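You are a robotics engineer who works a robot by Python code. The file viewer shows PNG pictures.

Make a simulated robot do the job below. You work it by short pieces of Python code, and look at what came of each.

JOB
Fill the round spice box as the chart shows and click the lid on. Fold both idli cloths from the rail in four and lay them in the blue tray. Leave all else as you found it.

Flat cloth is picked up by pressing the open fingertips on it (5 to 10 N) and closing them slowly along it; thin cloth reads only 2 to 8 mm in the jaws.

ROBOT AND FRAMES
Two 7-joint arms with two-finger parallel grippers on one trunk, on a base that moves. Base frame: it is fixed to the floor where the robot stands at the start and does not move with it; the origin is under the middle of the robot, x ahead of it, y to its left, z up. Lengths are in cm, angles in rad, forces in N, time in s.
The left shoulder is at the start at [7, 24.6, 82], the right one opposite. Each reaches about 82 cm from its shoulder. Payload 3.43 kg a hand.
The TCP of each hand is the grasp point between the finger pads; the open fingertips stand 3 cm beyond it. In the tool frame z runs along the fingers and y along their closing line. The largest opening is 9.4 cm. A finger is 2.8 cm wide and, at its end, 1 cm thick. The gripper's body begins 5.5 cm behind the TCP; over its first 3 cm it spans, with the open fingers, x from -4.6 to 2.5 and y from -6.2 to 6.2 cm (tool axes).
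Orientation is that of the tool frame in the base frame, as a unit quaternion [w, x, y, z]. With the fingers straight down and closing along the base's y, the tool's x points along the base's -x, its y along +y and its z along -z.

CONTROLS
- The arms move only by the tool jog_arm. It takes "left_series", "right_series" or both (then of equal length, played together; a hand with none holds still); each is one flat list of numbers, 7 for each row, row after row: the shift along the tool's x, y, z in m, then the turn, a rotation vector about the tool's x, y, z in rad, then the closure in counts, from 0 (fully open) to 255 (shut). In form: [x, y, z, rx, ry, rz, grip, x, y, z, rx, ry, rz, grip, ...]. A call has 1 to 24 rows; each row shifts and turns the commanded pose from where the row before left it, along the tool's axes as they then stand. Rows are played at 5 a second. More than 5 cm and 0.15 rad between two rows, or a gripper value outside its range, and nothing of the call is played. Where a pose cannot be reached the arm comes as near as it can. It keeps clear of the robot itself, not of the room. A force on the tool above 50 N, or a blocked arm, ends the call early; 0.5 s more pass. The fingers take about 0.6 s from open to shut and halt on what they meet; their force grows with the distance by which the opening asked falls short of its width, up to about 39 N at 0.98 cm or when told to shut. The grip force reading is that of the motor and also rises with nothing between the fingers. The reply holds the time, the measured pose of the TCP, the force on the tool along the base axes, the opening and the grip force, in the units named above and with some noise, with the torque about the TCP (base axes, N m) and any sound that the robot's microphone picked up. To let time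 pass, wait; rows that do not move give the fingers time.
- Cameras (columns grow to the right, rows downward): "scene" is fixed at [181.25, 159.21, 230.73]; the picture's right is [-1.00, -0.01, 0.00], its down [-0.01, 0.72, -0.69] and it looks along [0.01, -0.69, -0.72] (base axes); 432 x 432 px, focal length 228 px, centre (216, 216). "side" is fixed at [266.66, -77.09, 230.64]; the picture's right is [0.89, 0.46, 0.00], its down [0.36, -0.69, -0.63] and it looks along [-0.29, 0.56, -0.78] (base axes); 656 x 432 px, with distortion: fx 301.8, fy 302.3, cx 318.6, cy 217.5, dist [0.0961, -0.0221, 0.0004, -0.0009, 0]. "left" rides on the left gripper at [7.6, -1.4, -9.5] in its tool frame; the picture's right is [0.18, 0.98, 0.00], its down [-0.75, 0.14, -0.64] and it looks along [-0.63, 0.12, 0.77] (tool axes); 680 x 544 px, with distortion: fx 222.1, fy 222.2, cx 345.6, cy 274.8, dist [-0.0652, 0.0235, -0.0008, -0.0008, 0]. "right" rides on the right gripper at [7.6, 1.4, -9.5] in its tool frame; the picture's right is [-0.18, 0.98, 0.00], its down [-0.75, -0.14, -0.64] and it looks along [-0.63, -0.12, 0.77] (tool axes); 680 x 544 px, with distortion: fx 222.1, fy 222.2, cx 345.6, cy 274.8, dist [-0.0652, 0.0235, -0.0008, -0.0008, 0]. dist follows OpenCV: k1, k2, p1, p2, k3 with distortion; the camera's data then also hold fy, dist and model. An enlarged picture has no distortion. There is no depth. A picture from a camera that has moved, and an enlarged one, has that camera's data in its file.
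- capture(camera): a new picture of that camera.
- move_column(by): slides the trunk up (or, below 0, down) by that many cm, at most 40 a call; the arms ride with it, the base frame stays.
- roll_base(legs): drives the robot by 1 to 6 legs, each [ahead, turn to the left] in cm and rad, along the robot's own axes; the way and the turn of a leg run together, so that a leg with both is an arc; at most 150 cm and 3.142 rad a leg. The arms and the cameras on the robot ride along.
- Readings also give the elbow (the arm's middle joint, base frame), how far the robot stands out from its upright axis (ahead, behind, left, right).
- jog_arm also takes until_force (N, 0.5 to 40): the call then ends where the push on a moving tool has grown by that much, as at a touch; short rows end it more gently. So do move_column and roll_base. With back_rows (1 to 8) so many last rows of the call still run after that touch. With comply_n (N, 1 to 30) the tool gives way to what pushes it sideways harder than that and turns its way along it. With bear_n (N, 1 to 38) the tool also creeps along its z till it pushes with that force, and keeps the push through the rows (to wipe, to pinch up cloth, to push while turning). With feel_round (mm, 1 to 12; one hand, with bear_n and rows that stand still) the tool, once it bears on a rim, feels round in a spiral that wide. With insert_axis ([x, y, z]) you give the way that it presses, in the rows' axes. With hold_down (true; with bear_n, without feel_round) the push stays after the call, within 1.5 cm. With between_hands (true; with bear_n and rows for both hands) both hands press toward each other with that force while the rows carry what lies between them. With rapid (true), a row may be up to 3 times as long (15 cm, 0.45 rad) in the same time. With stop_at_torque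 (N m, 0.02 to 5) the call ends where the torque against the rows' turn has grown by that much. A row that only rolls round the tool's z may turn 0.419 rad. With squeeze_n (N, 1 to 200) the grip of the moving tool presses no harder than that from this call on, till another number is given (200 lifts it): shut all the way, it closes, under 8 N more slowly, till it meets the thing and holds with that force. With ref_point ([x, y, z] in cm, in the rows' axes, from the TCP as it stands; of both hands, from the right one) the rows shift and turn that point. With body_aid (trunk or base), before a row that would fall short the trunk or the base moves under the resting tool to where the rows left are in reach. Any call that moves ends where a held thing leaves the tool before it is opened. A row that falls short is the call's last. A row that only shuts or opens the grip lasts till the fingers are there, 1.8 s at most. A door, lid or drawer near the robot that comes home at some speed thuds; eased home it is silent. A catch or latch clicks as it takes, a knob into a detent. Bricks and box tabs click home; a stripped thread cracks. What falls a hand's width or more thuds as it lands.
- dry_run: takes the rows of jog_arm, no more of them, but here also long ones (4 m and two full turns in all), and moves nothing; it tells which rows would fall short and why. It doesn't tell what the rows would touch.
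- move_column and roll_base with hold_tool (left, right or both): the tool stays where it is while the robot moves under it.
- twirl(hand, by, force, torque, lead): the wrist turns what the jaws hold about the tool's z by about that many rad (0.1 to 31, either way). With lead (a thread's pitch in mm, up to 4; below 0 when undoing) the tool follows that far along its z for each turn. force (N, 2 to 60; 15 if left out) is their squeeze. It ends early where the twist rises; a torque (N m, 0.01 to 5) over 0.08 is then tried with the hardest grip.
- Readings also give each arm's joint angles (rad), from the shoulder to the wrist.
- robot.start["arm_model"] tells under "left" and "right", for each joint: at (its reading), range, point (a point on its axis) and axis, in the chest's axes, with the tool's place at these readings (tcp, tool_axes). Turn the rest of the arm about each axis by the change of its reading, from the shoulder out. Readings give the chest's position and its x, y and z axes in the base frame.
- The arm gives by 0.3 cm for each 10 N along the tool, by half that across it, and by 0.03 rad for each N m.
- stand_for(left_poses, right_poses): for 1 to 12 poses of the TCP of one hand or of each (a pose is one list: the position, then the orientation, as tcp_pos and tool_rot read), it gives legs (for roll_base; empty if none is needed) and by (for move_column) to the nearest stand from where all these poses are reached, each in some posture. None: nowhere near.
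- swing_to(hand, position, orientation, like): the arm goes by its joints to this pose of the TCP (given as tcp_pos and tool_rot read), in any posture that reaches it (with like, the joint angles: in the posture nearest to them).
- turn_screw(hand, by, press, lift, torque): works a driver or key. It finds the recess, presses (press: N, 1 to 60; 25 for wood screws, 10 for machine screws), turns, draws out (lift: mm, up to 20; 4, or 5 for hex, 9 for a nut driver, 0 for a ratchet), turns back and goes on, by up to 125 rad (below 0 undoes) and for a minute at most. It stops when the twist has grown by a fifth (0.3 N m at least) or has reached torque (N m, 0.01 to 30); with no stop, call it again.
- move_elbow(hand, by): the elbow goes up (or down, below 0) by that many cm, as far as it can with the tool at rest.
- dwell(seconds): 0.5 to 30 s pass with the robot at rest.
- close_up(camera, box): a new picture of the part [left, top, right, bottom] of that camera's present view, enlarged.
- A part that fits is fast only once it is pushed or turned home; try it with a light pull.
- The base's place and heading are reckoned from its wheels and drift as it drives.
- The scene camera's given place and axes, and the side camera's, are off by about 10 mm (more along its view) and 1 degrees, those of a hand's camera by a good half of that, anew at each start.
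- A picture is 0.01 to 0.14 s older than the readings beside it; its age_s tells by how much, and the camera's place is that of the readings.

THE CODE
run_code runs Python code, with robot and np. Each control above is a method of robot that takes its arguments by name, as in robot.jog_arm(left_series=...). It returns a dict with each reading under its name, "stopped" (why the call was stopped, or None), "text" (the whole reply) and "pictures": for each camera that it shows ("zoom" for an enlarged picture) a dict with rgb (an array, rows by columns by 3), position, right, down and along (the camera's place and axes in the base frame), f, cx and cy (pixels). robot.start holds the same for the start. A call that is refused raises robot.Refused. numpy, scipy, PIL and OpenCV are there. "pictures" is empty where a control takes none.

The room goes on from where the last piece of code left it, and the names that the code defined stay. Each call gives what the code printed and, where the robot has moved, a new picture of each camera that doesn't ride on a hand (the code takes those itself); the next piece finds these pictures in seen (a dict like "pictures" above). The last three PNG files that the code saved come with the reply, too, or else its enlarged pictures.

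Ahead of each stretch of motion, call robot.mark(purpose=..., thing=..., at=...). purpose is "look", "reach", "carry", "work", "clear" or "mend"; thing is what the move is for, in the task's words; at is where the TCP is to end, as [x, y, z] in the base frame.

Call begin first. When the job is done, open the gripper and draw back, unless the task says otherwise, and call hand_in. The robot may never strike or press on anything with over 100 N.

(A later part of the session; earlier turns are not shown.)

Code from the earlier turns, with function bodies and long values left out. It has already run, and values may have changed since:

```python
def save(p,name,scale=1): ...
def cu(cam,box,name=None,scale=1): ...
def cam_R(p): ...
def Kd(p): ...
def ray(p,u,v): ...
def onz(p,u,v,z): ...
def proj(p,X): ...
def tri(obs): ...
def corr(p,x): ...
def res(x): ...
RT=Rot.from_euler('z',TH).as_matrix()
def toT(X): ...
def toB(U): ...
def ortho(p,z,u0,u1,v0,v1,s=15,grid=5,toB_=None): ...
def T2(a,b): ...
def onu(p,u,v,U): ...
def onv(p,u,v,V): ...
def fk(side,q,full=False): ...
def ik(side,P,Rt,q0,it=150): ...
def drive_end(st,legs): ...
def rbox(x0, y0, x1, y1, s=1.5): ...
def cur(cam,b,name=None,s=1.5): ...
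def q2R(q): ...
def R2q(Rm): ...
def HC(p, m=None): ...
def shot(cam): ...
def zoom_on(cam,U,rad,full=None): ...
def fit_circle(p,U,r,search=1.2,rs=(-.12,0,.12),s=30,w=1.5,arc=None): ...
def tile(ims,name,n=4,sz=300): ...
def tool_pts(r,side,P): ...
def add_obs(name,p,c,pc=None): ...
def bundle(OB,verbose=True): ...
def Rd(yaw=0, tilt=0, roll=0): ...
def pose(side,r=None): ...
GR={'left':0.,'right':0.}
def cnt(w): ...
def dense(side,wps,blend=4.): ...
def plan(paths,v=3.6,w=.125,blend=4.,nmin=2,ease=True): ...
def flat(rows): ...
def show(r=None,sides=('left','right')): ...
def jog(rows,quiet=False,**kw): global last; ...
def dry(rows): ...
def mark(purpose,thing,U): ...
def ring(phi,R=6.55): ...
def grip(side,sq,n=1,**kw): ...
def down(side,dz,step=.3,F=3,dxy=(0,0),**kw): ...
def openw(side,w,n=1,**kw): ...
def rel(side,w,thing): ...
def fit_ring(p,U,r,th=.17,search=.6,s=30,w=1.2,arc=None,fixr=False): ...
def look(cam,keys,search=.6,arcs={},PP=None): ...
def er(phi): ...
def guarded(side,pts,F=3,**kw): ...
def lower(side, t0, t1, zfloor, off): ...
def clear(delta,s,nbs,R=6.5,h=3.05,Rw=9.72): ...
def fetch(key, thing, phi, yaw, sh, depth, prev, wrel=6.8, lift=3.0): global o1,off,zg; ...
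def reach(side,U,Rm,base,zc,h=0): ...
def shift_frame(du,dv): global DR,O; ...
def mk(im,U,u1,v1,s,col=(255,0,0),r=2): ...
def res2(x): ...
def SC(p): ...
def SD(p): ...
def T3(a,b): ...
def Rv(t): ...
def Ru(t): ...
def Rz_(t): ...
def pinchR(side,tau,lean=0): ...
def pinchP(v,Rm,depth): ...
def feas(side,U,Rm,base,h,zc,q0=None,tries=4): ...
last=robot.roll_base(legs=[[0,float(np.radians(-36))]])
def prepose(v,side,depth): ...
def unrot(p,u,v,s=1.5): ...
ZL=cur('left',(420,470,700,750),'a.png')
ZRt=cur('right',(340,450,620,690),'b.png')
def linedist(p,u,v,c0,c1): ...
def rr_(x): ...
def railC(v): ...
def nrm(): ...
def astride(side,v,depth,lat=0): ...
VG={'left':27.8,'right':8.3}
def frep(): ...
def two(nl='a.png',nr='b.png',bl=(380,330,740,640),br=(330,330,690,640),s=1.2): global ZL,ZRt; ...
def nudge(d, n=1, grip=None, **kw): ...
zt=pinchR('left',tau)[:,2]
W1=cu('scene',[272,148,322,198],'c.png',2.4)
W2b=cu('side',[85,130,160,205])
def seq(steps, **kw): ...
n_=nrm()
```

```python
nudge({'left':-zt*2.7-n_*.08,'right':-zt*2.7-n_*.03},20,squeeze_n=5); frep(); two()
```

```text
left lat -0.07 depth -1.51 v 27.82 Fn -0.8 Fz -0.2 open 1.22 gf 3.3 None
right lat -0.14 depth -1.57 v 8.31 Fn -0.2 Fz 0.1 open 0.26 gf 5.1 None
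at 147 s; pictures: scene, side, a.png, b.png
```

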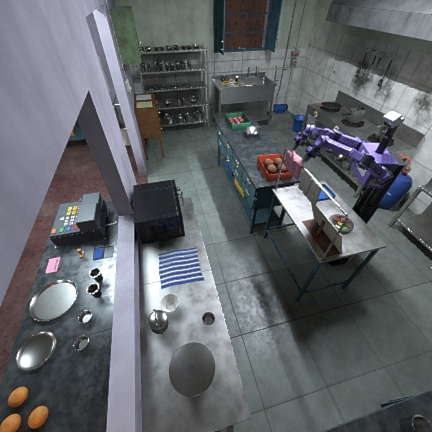

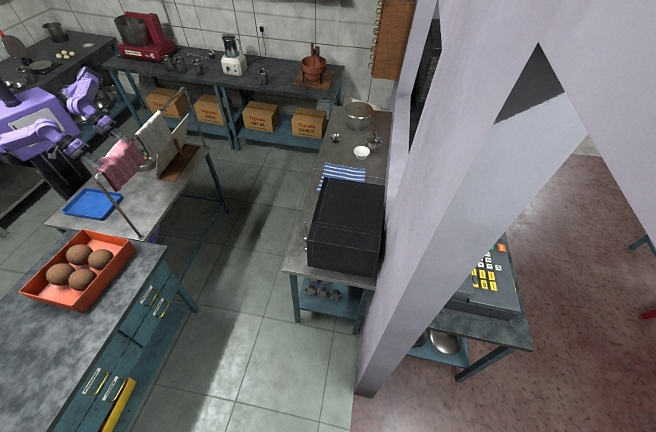

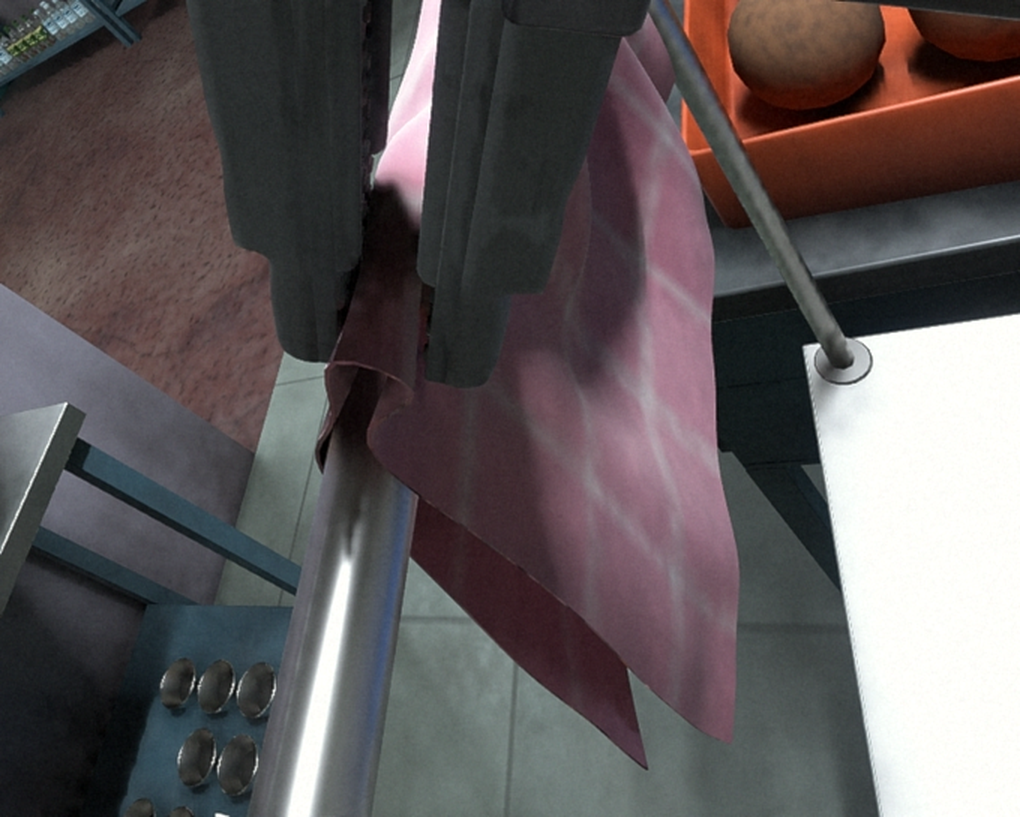

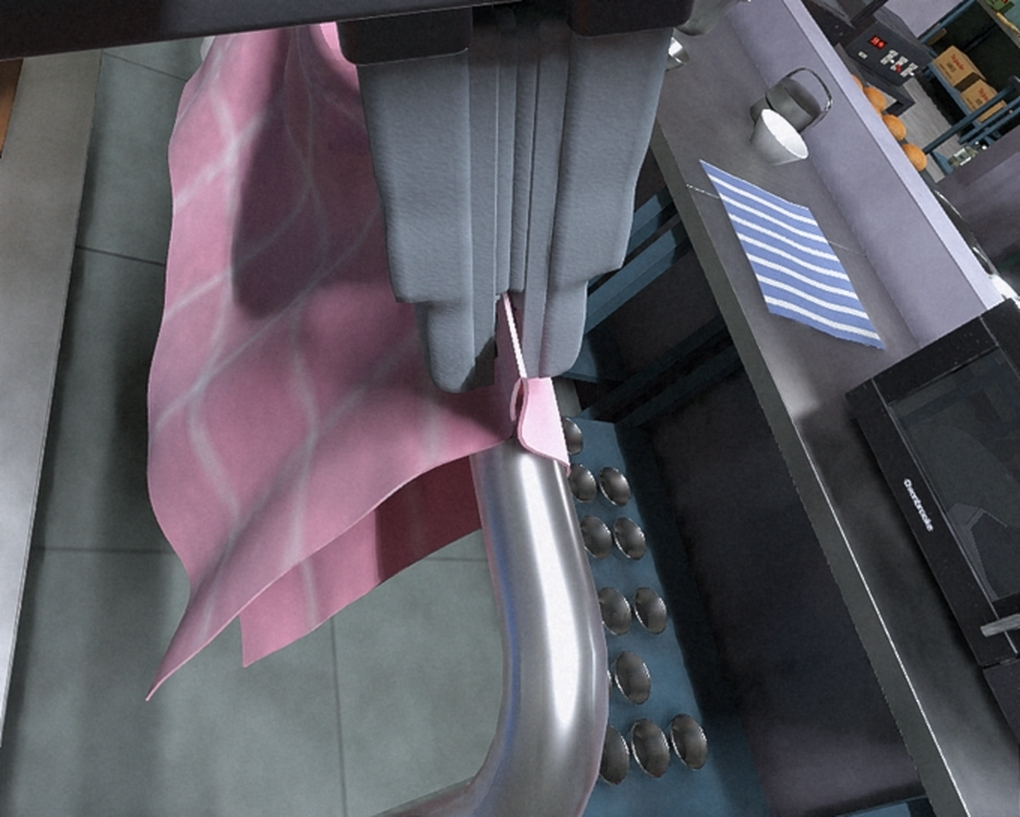

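```python
jog({s:[[0,0,0,0,0,0,255]]*2 for s in VG},squeeze_n=20,quiet=True); frep(); two()
```

```text
left lat -0.08 depth -1.51 v 27.81 Fn -0.7 Fz -0.5 open 0.52 gf 21.4 None
right lat -0.09 depth -1.63 v 8.3 Fn -0.3 Fz 0.3 open 0.22 gf 18.8 None
at 149 s; pictures: scene, side, a.png, b.png
```

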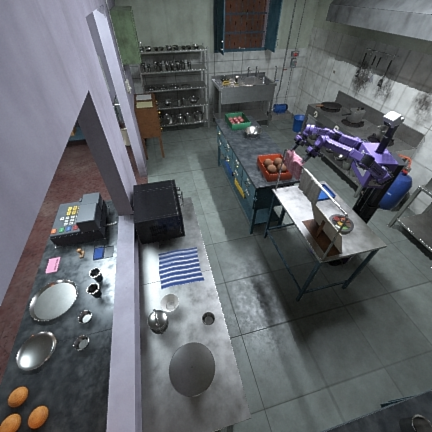

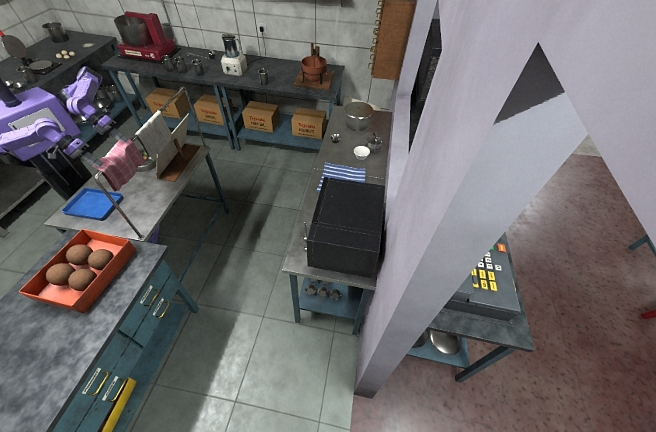

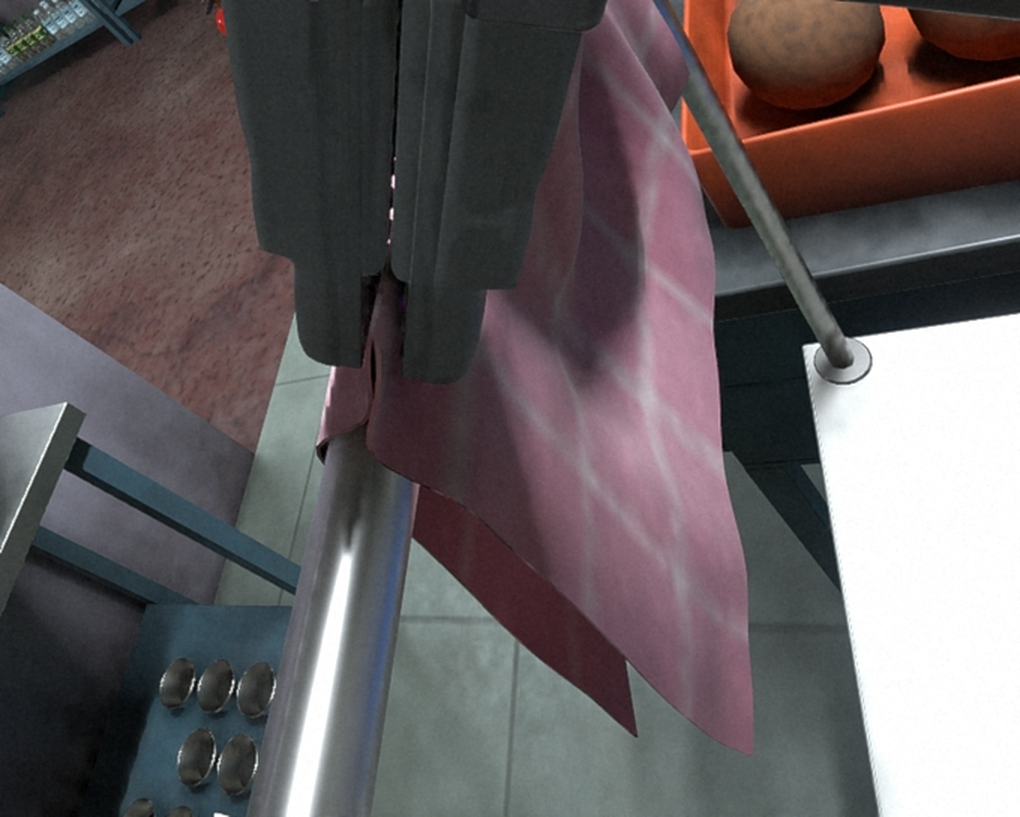

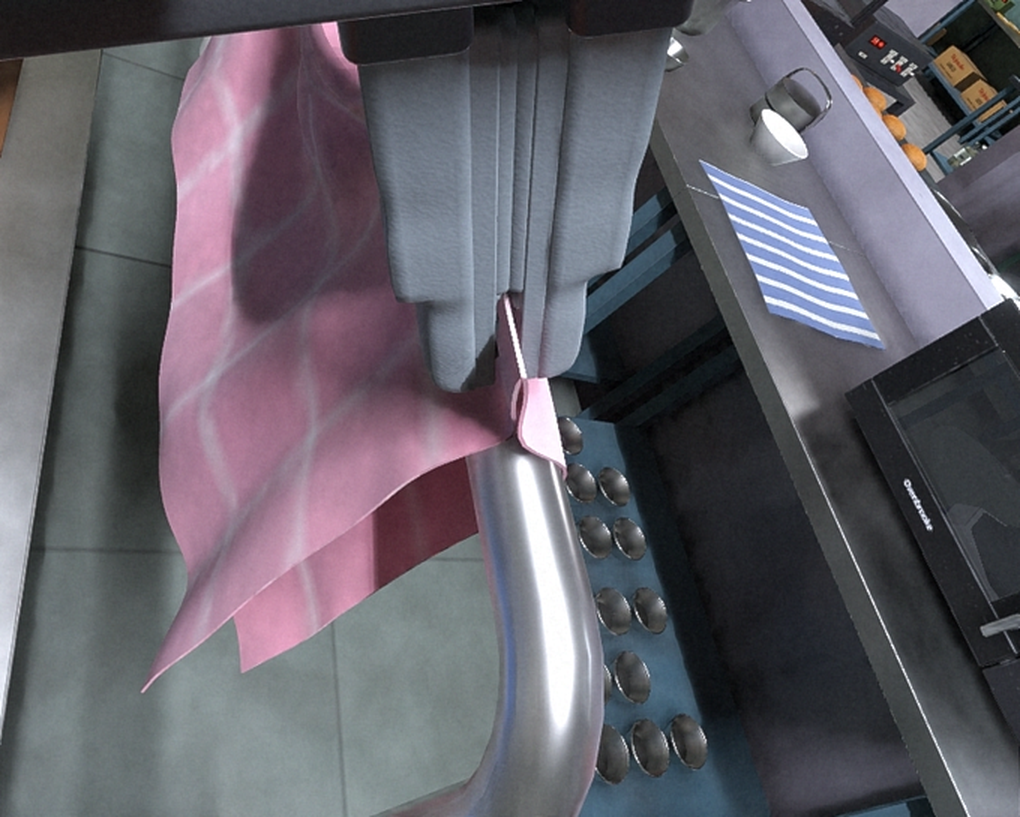

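```python
def tipw(side,u,v,z,t): Rm=pinchR(side,t); return np.array([u,v,z])-3*Rm[:,2],Rm
SEP=pose('left')[0][1]-pose('right')[0][1]; print(SEP)
def pair(pts): return {s:[tipw(s,u,vc+(.5 if s=='left' else -.5)*SEP,z,t) for u,vc,z,t in pts] for s in('left','right')}
vc0=(pose('left')[0][1]+pose('right')[0][1])/2
rows=plan(pair([(54,vc0,135,36),(49,vc0,140,36),(45,vc0+3,138,36),(45,27,124,36)]),v=2.0,blend=4); dry(rows)
mark('carry','pink idli cloth',tipw('left',45,36.8,114,36)[0])
jog(rows)
last=robot.move_column(by=-10); show()
W2b=cu('side',[70,115,190,235],'a.png',1.5); W1=cu('scene',[285,160,357,232],'b.png',2)
fl=shot('left'); fr=shot('right'); save(np.hstack([np.rot90(fl['rgb'],2),np.rot90(fr['rgb'],2)]),'c.png')
```

```text
19.51666789004768
20 rows: every row is in reach
left T [ 43.24  36.78 126.49] z [0.587, 0.001, -0.809] y [0.809, 0.002, 0.587] F [-0.1  0.4 -2.2] open 0.22 gf 19.3 elb [ 25.  69. 144.] q [2.548, 0.689, 1.019, 2.005, -1.0, -1.648, 0.447]
right T [ 43.28  17.17 126.29] z [0.589, 0.001, -0.808] y [-0.808, -0.002, -0.589] F [-0.3 -1.7  0.2] open 0.22 gf 18.7 elb [  8.  -6. 134.] q [1.904, 0.461, 1.637, 1.627, -1.251, -1.599, -0.239]
t 153.9 stopped: None ["left joints allow a turn about the tool's z of: [4.014, -2.793]", "right joints allow a turn about the tool's z of: [4.538, -2.793]"] chest [-10.    38.57 125.26]
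left T [ 43.22  36.81 116.56] z [0.587, 0.001, -0.809] y [0.809, 0.002, 0.587] F [ 1.2 -0.1 -1.6] open 0.22 gf 19.7 elb [ 25.  69. 134.] q [2.538, 0.693, 1.028, 2.009, -1.005, -1.655, 0.452]
right T [ 43.21  17.2  116.45] z [0.59, 0.001, -0.808] y [-0.808, -0.004, -0.59] F [ 0.1 -1.2 -0.1] open 0.22 gf 18.1 elb [  9.  -6. 124.] q [1.892, 0.461, 1.651, 1.63, -1.257, -1.611, -0.234]
t 155.9 stopped: None [] chest [-10.03  38.58 115.44]
at 156 s; pictures: scene, side, a.png, b.png, c.png
```

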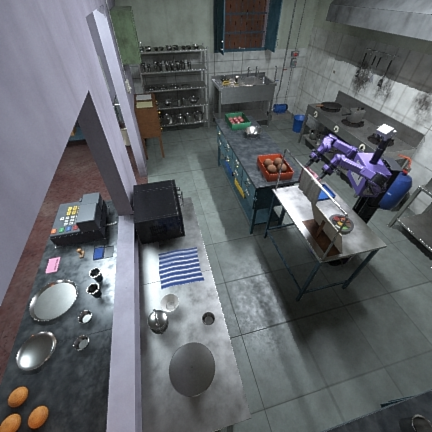

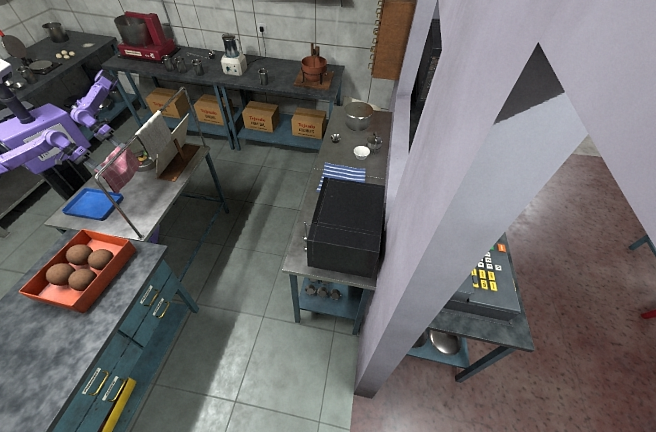

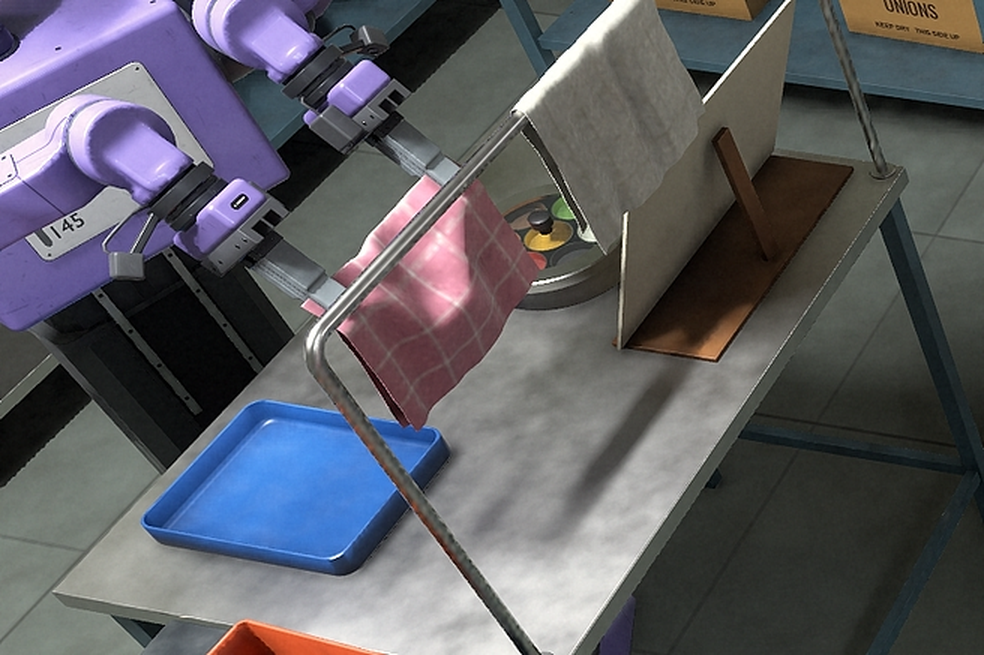

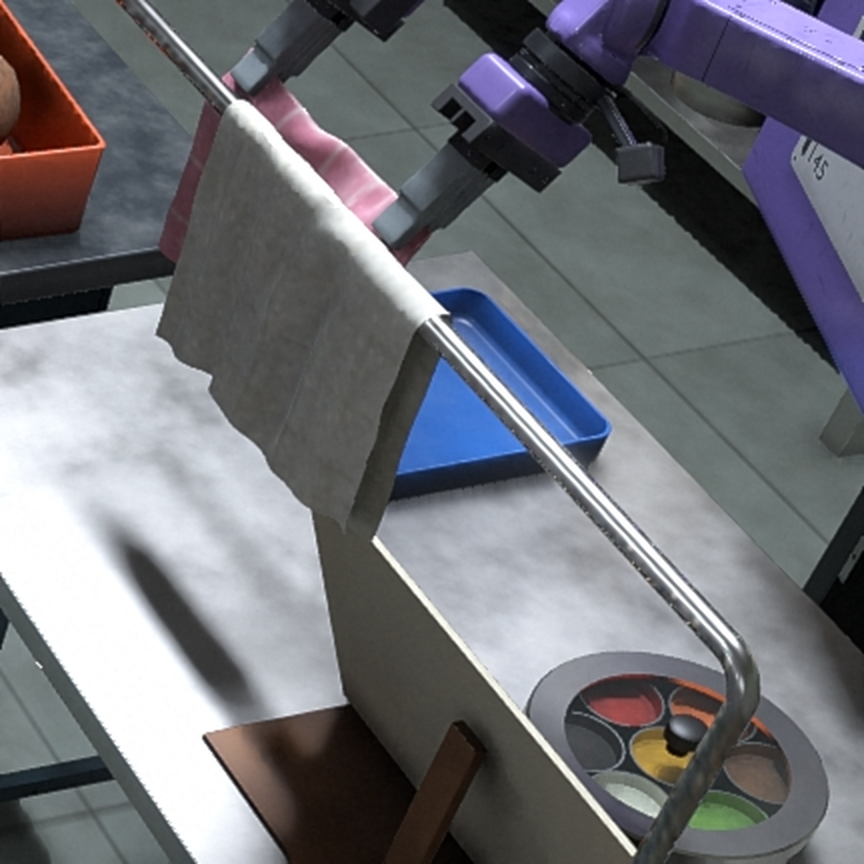

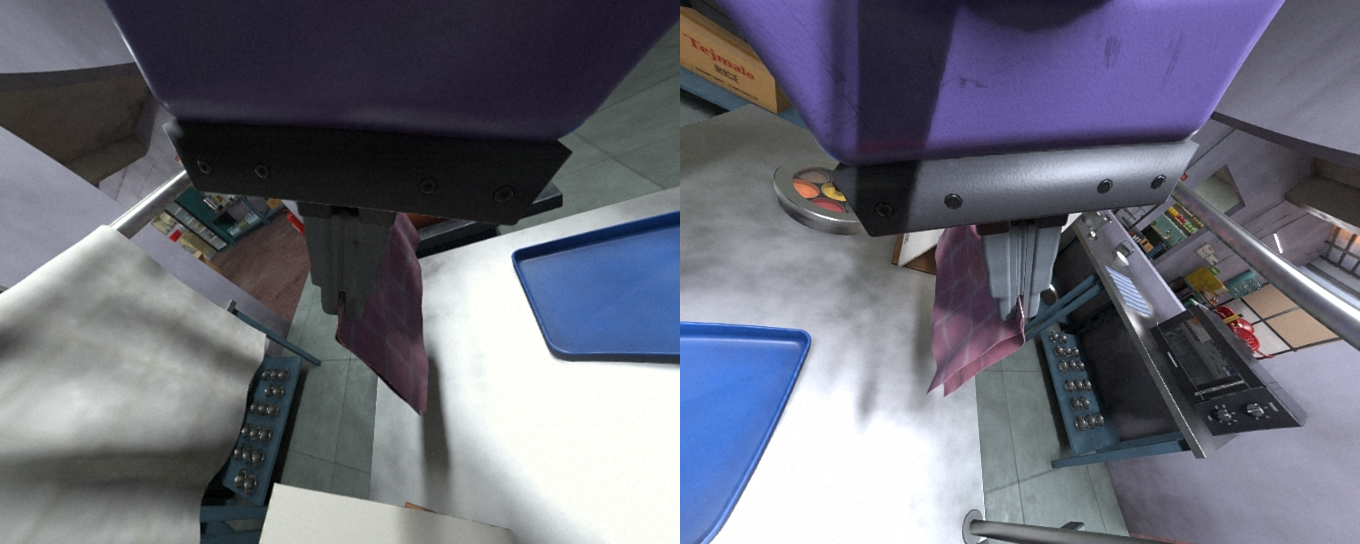

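```python
print(T3((HC(fr),680-248,544-393),(SD(W2b),404/1.5,426/1.5)),T3((HC(fr),680-265,544-396),(SD(W2b),417/1.5,430/1.5)),T3((HC(fl),680-421,544-414),(SD(W2b),541/1.5,264/1.5)))
SEP=19.9
path1=[(49,27,103,36),(54.8,27,96,36),(54.6,27,93.3,36),(51,27,88.6,38),(45,27,83,42),(40.5,27,80,45),(38.3,27,79.15,45)]
rows=plan(pair(path1),v=2.0,blend=2.5); dry(rows); dry(plan(pair(path1),v=4.0,blend=2.5))
```

```text
(array([44.98, 15.48, 98.36]), [0.02, 0.02]) (array([46.77, 15.14, 98.46]), [0.0, 0.0]) (array([45.89, 40.76, 99.38]), [0.22, 0.22])
25 rows: every row is in reach
14 rows: every row is in reach
at 156 s; pictures: scene, side
```

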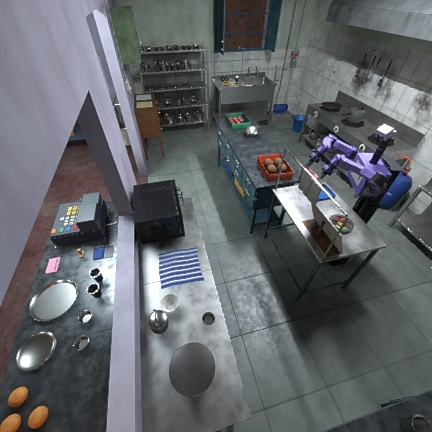

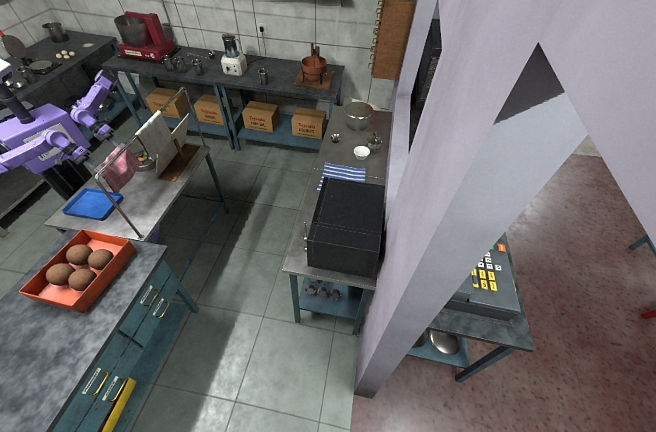

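```python
mark('carry','pink idli cloth',tipw('left',38.3,37,79.15,45)[0])
jog(plan(pair([(50,27,102,36),(55.5,27,95,36)]),v=2.4,blend=4),quiet=True); assert not last['stopped']
jog(plan(pair([(54.3,27,92.8,36),(51,27,88.8,38),(45,27,83.2,42),(40.5,27,80.1,45),(38.3,27,79.2,45)]),v=1.5,blend=2.5))
W2b=cu('side',[90,150,180,240],'a.png',1.5); W1=cu('scene',[285,175,345,235],'b.png',2)
fl=shot('left'); fr=shot('right'); save(np.hstack([np.rot90(fl['rgb'],2),np.rot90(fr['rgb'],2)]),'c.png')
```

```text
left T [36.21 36.89 81.3 ] z [0.706, 0.006, -0.709] y [0.709, 0.0, 0.706] F [ 1.8 -0.1 -2.4] open 0.22 gf 18.6 elb [ 34.  58. 118.] q [1.745, 0.391, 0.717, 2.147, -2.033, -1.669, 1.407]
right T [36.22 17.2  81.32] z [0.705, -0.002, -0.709] y [-0.709, 0.004, -0.705] F [ 0.2 -2.   0.9] open 0.22 gf 18.5 elb [  5.  -9. 106.] q [1.241, 0.616, 1.302, 1.923, -2.515, -1.157, 0.188]
t 163.6 stopped: None ["left joints allow a turn about the tool's z of: [3.84, -2.618]", "right joints allow a turn about the tool's z of: [3.84, -3.84]"] chest [-10.    38.58 115.42]
at 164 s; pictures: scene, side, a.png, b.png, c.png
```

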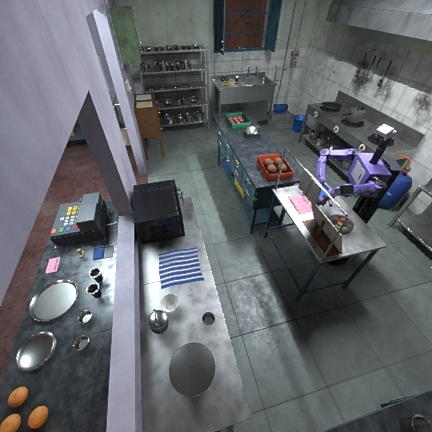

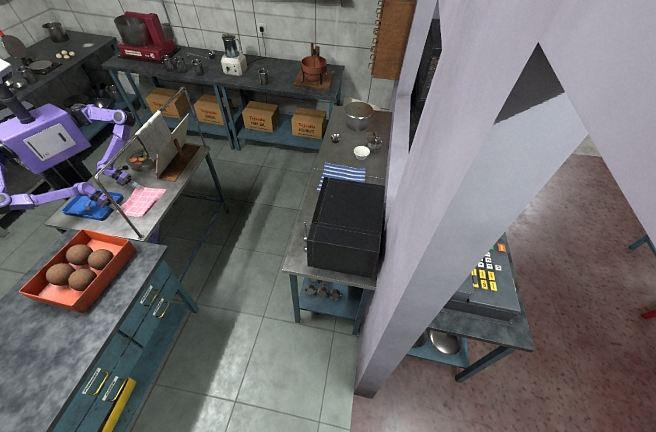

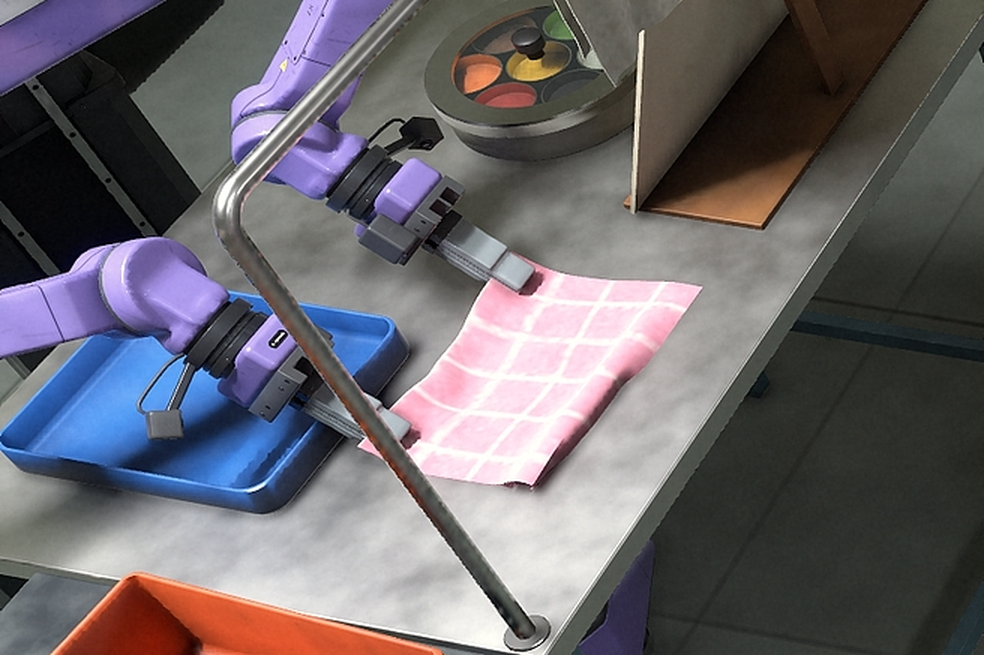

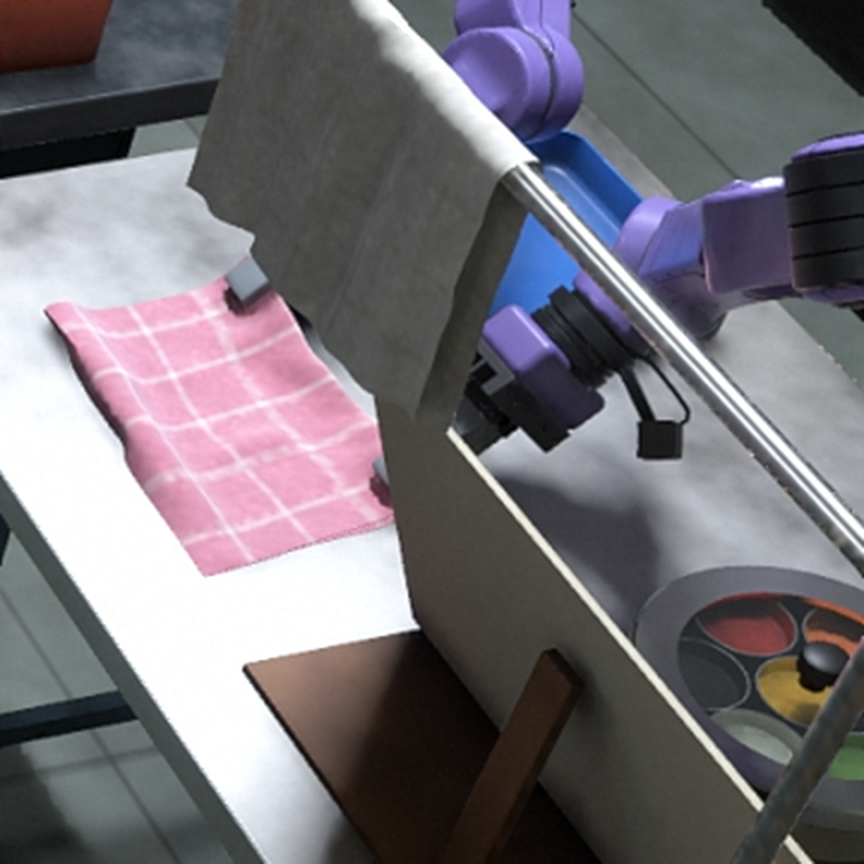

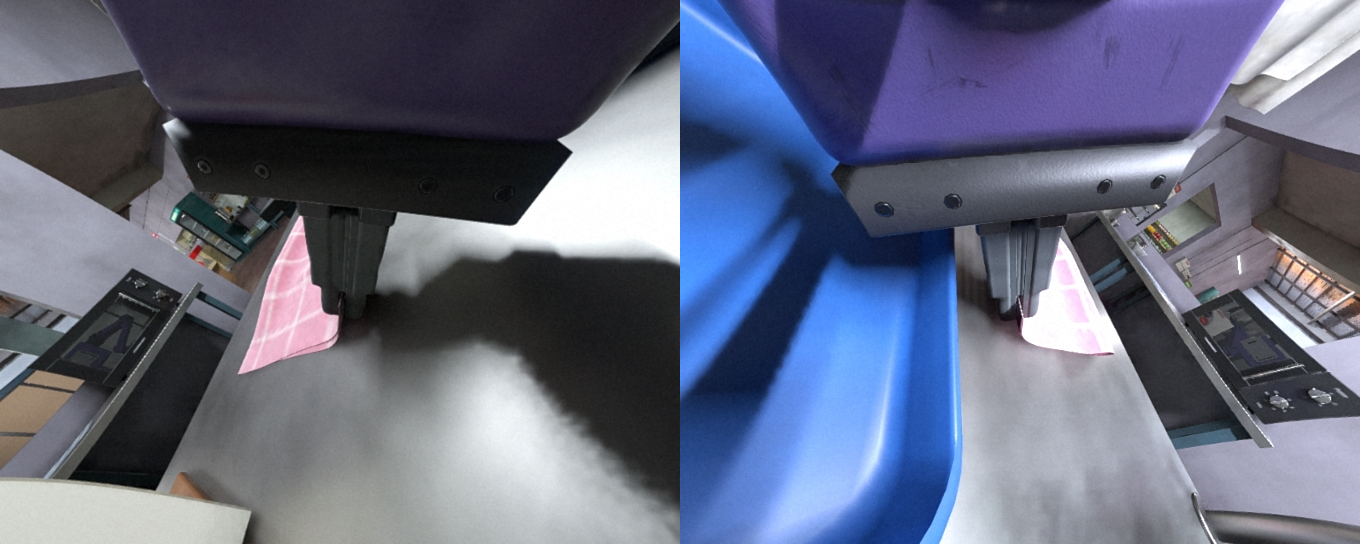

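```python
W2b=cu('side',[120,180,175,225],'a.png',1.5)
ZRt=cur('right',(490,400,700,570),'b.png'); ZRt['cam']='right'
save(np.hstack([ortho(SD(W2b),78.1,32,60,10,44,22,5),ortho(SC(W1),78.1,32,60,10,44,22,5)]),'c.png')
```

```text
at 164 s; pictures: a.png, b.png, c.png
```

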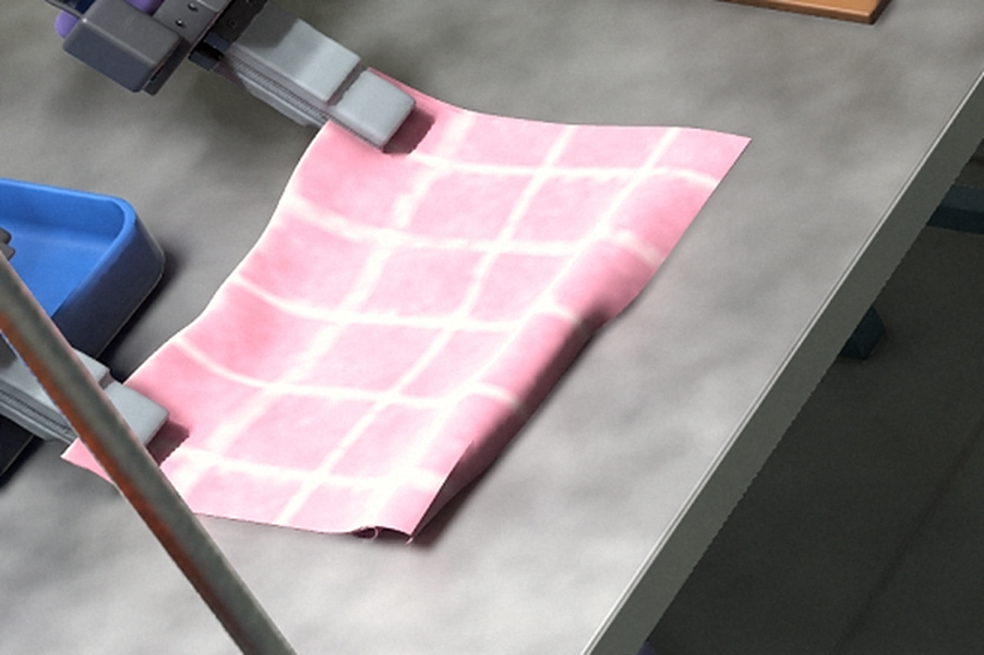

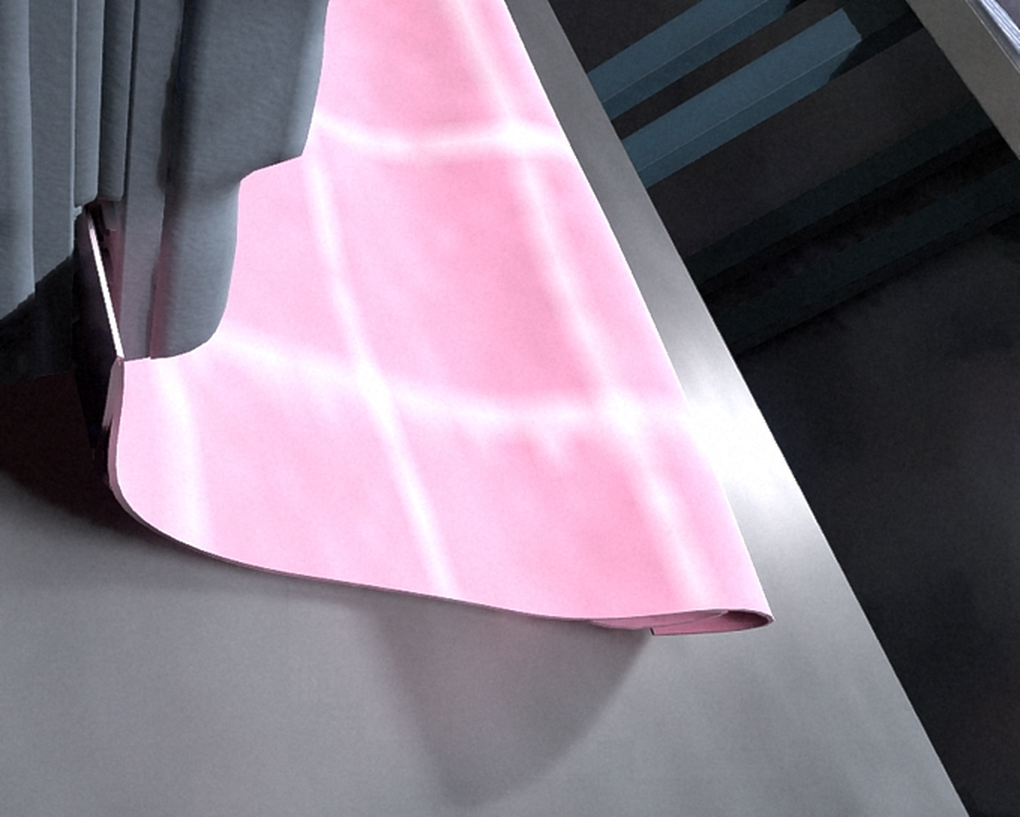

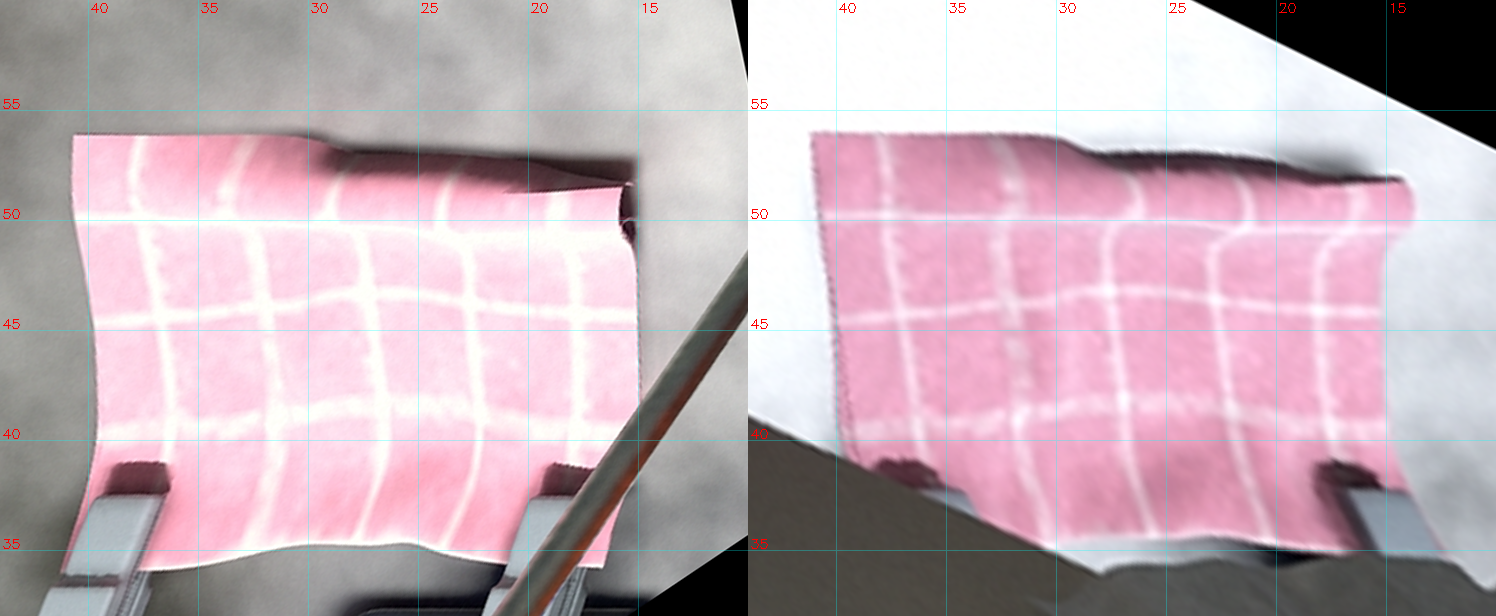

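```python
up=plan(pair([(40.5,27,85,42),(46,27,94,36),(52,27,97,36),(58.5,27,95.6,36)]),v=2.2,blend=4); dry(up)
mark('mend','pink idli cloth',tipw('left',38.3,37,79.2,45)[0])
jog(up)
W2b=cu('side',[110,150,200,240],'a.png',1.5); fl=shot('left'); fr=shot('right'); save(np.hstack([np.rot90(fl['rgb'],2),np.rot90(fr['rgb'],2)]),'c.png')
ZRt=cur('right',(330,430,610,660),'b.png'); ZRt['cam']='right'
```

```text
16 rows: every row is in reach
left T [56.72 36.93 98.1 ] z [0.593, -0.003, -0.805] y [0.805, -0.004, 0.593] F [ 0.6  0.1 -1.5] open 0.22 gf 19.5 elb [ 32.  66. 124.] q [2.028, 0.644, 0.934, 1.688, -1.567, -1.257, 0.293]
right T [56.66 17.02 98.05] z [0.59, -0.001, -0.808] y [-0.808, 0.003, -0.59] F [-0.1 -1.5  0.2] open 0.22 gf 18.7 elb [ 15.   3. 114.] q [1.545, 0.106, 1.557, 0.993, -1.62, -1.187, -0.604]
t 167.4 stopped: None ["left joints allow a turn about the tool's z of: [3.142, -2.618]", "right joints allow a turn about the tool's z of: [3.665, -2.269]"] chest [-10.01  38.57 115.22]
at 168 s; pictures: scene, side, a.png, c.png, b.png
```

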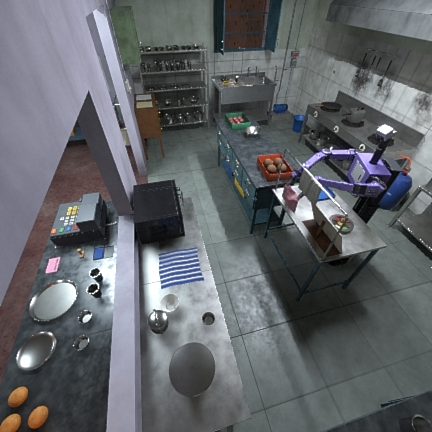

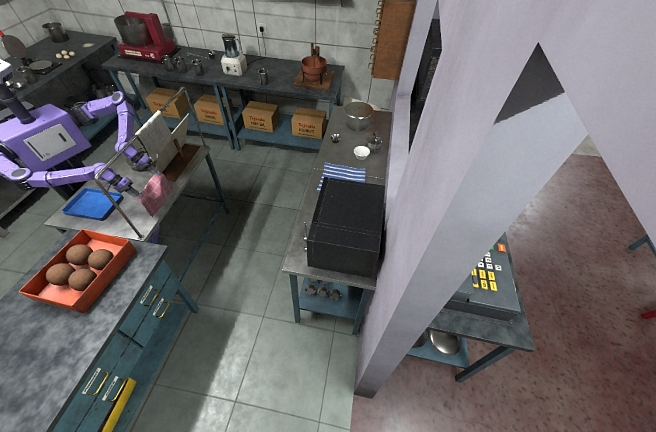

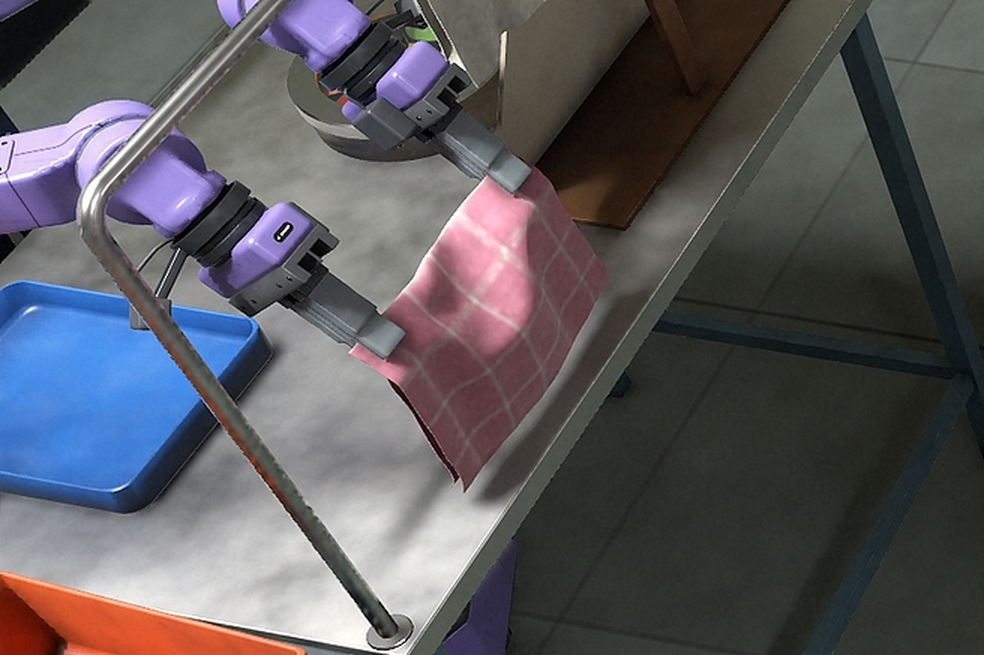

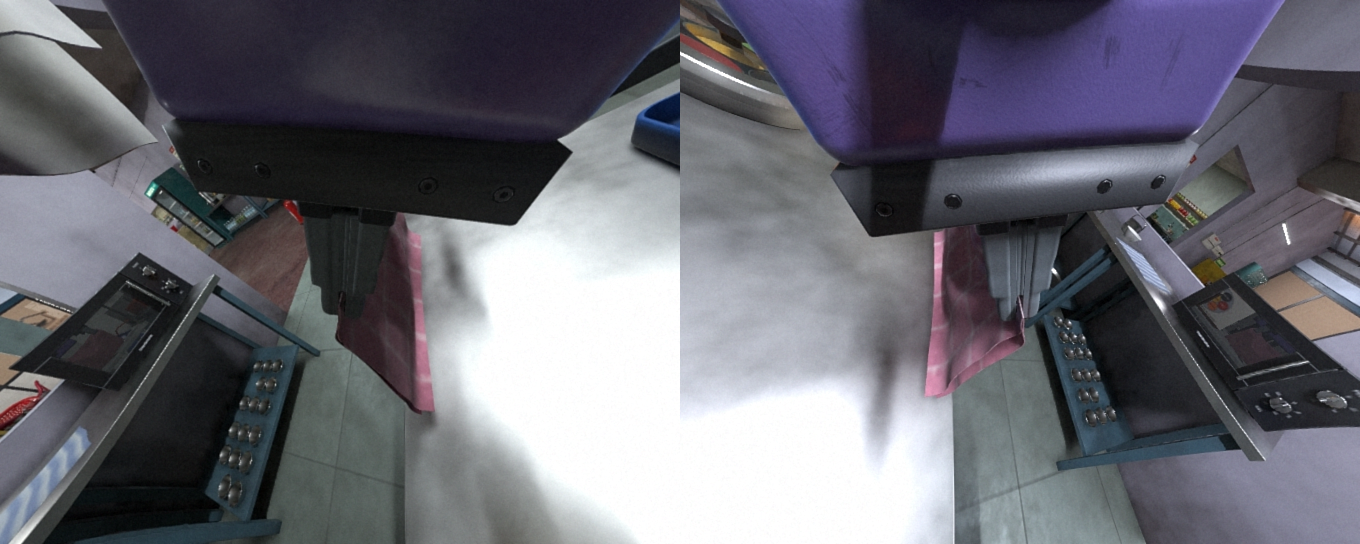

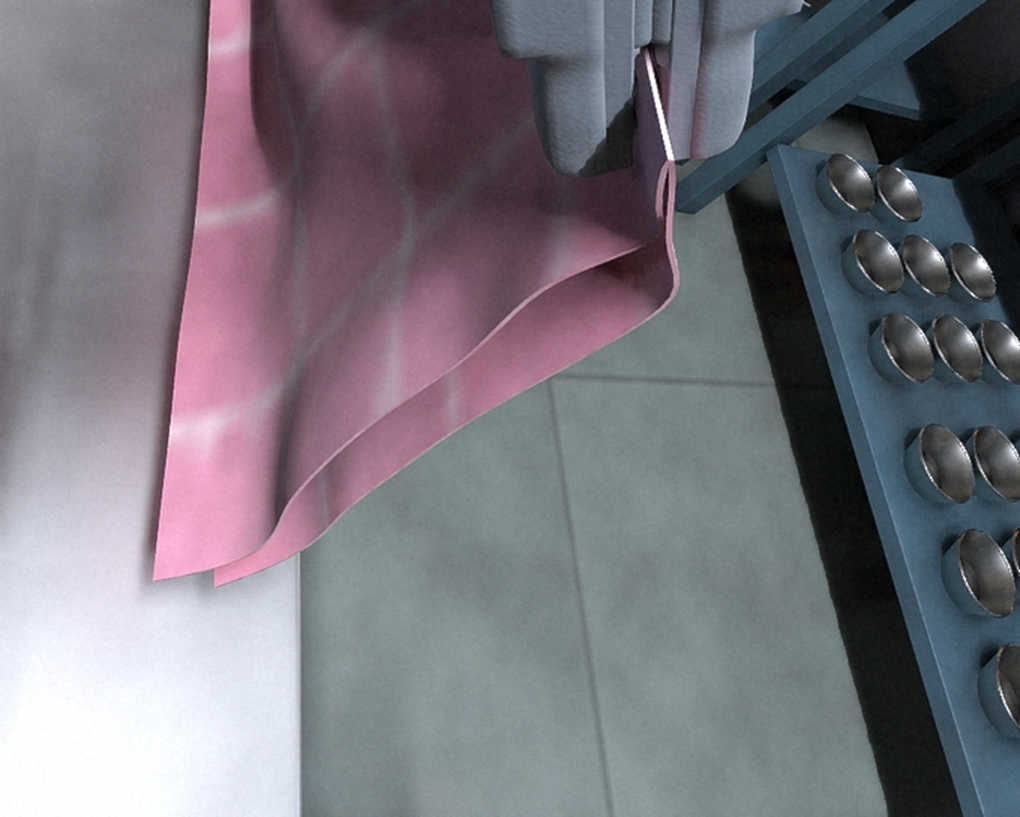

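```python
W2b=cu('side',[130,170,185,225],'a.png',1.5)
ZRt=cur('right',(330,430,610,660),'b.png'); ZRt['cam']='right'
ZL=cur('left',(460,430,740,660),'c.png'); ZL['cam']='left'
```

```text
at 168 s; pictures: a.png, b.png, c.png
```

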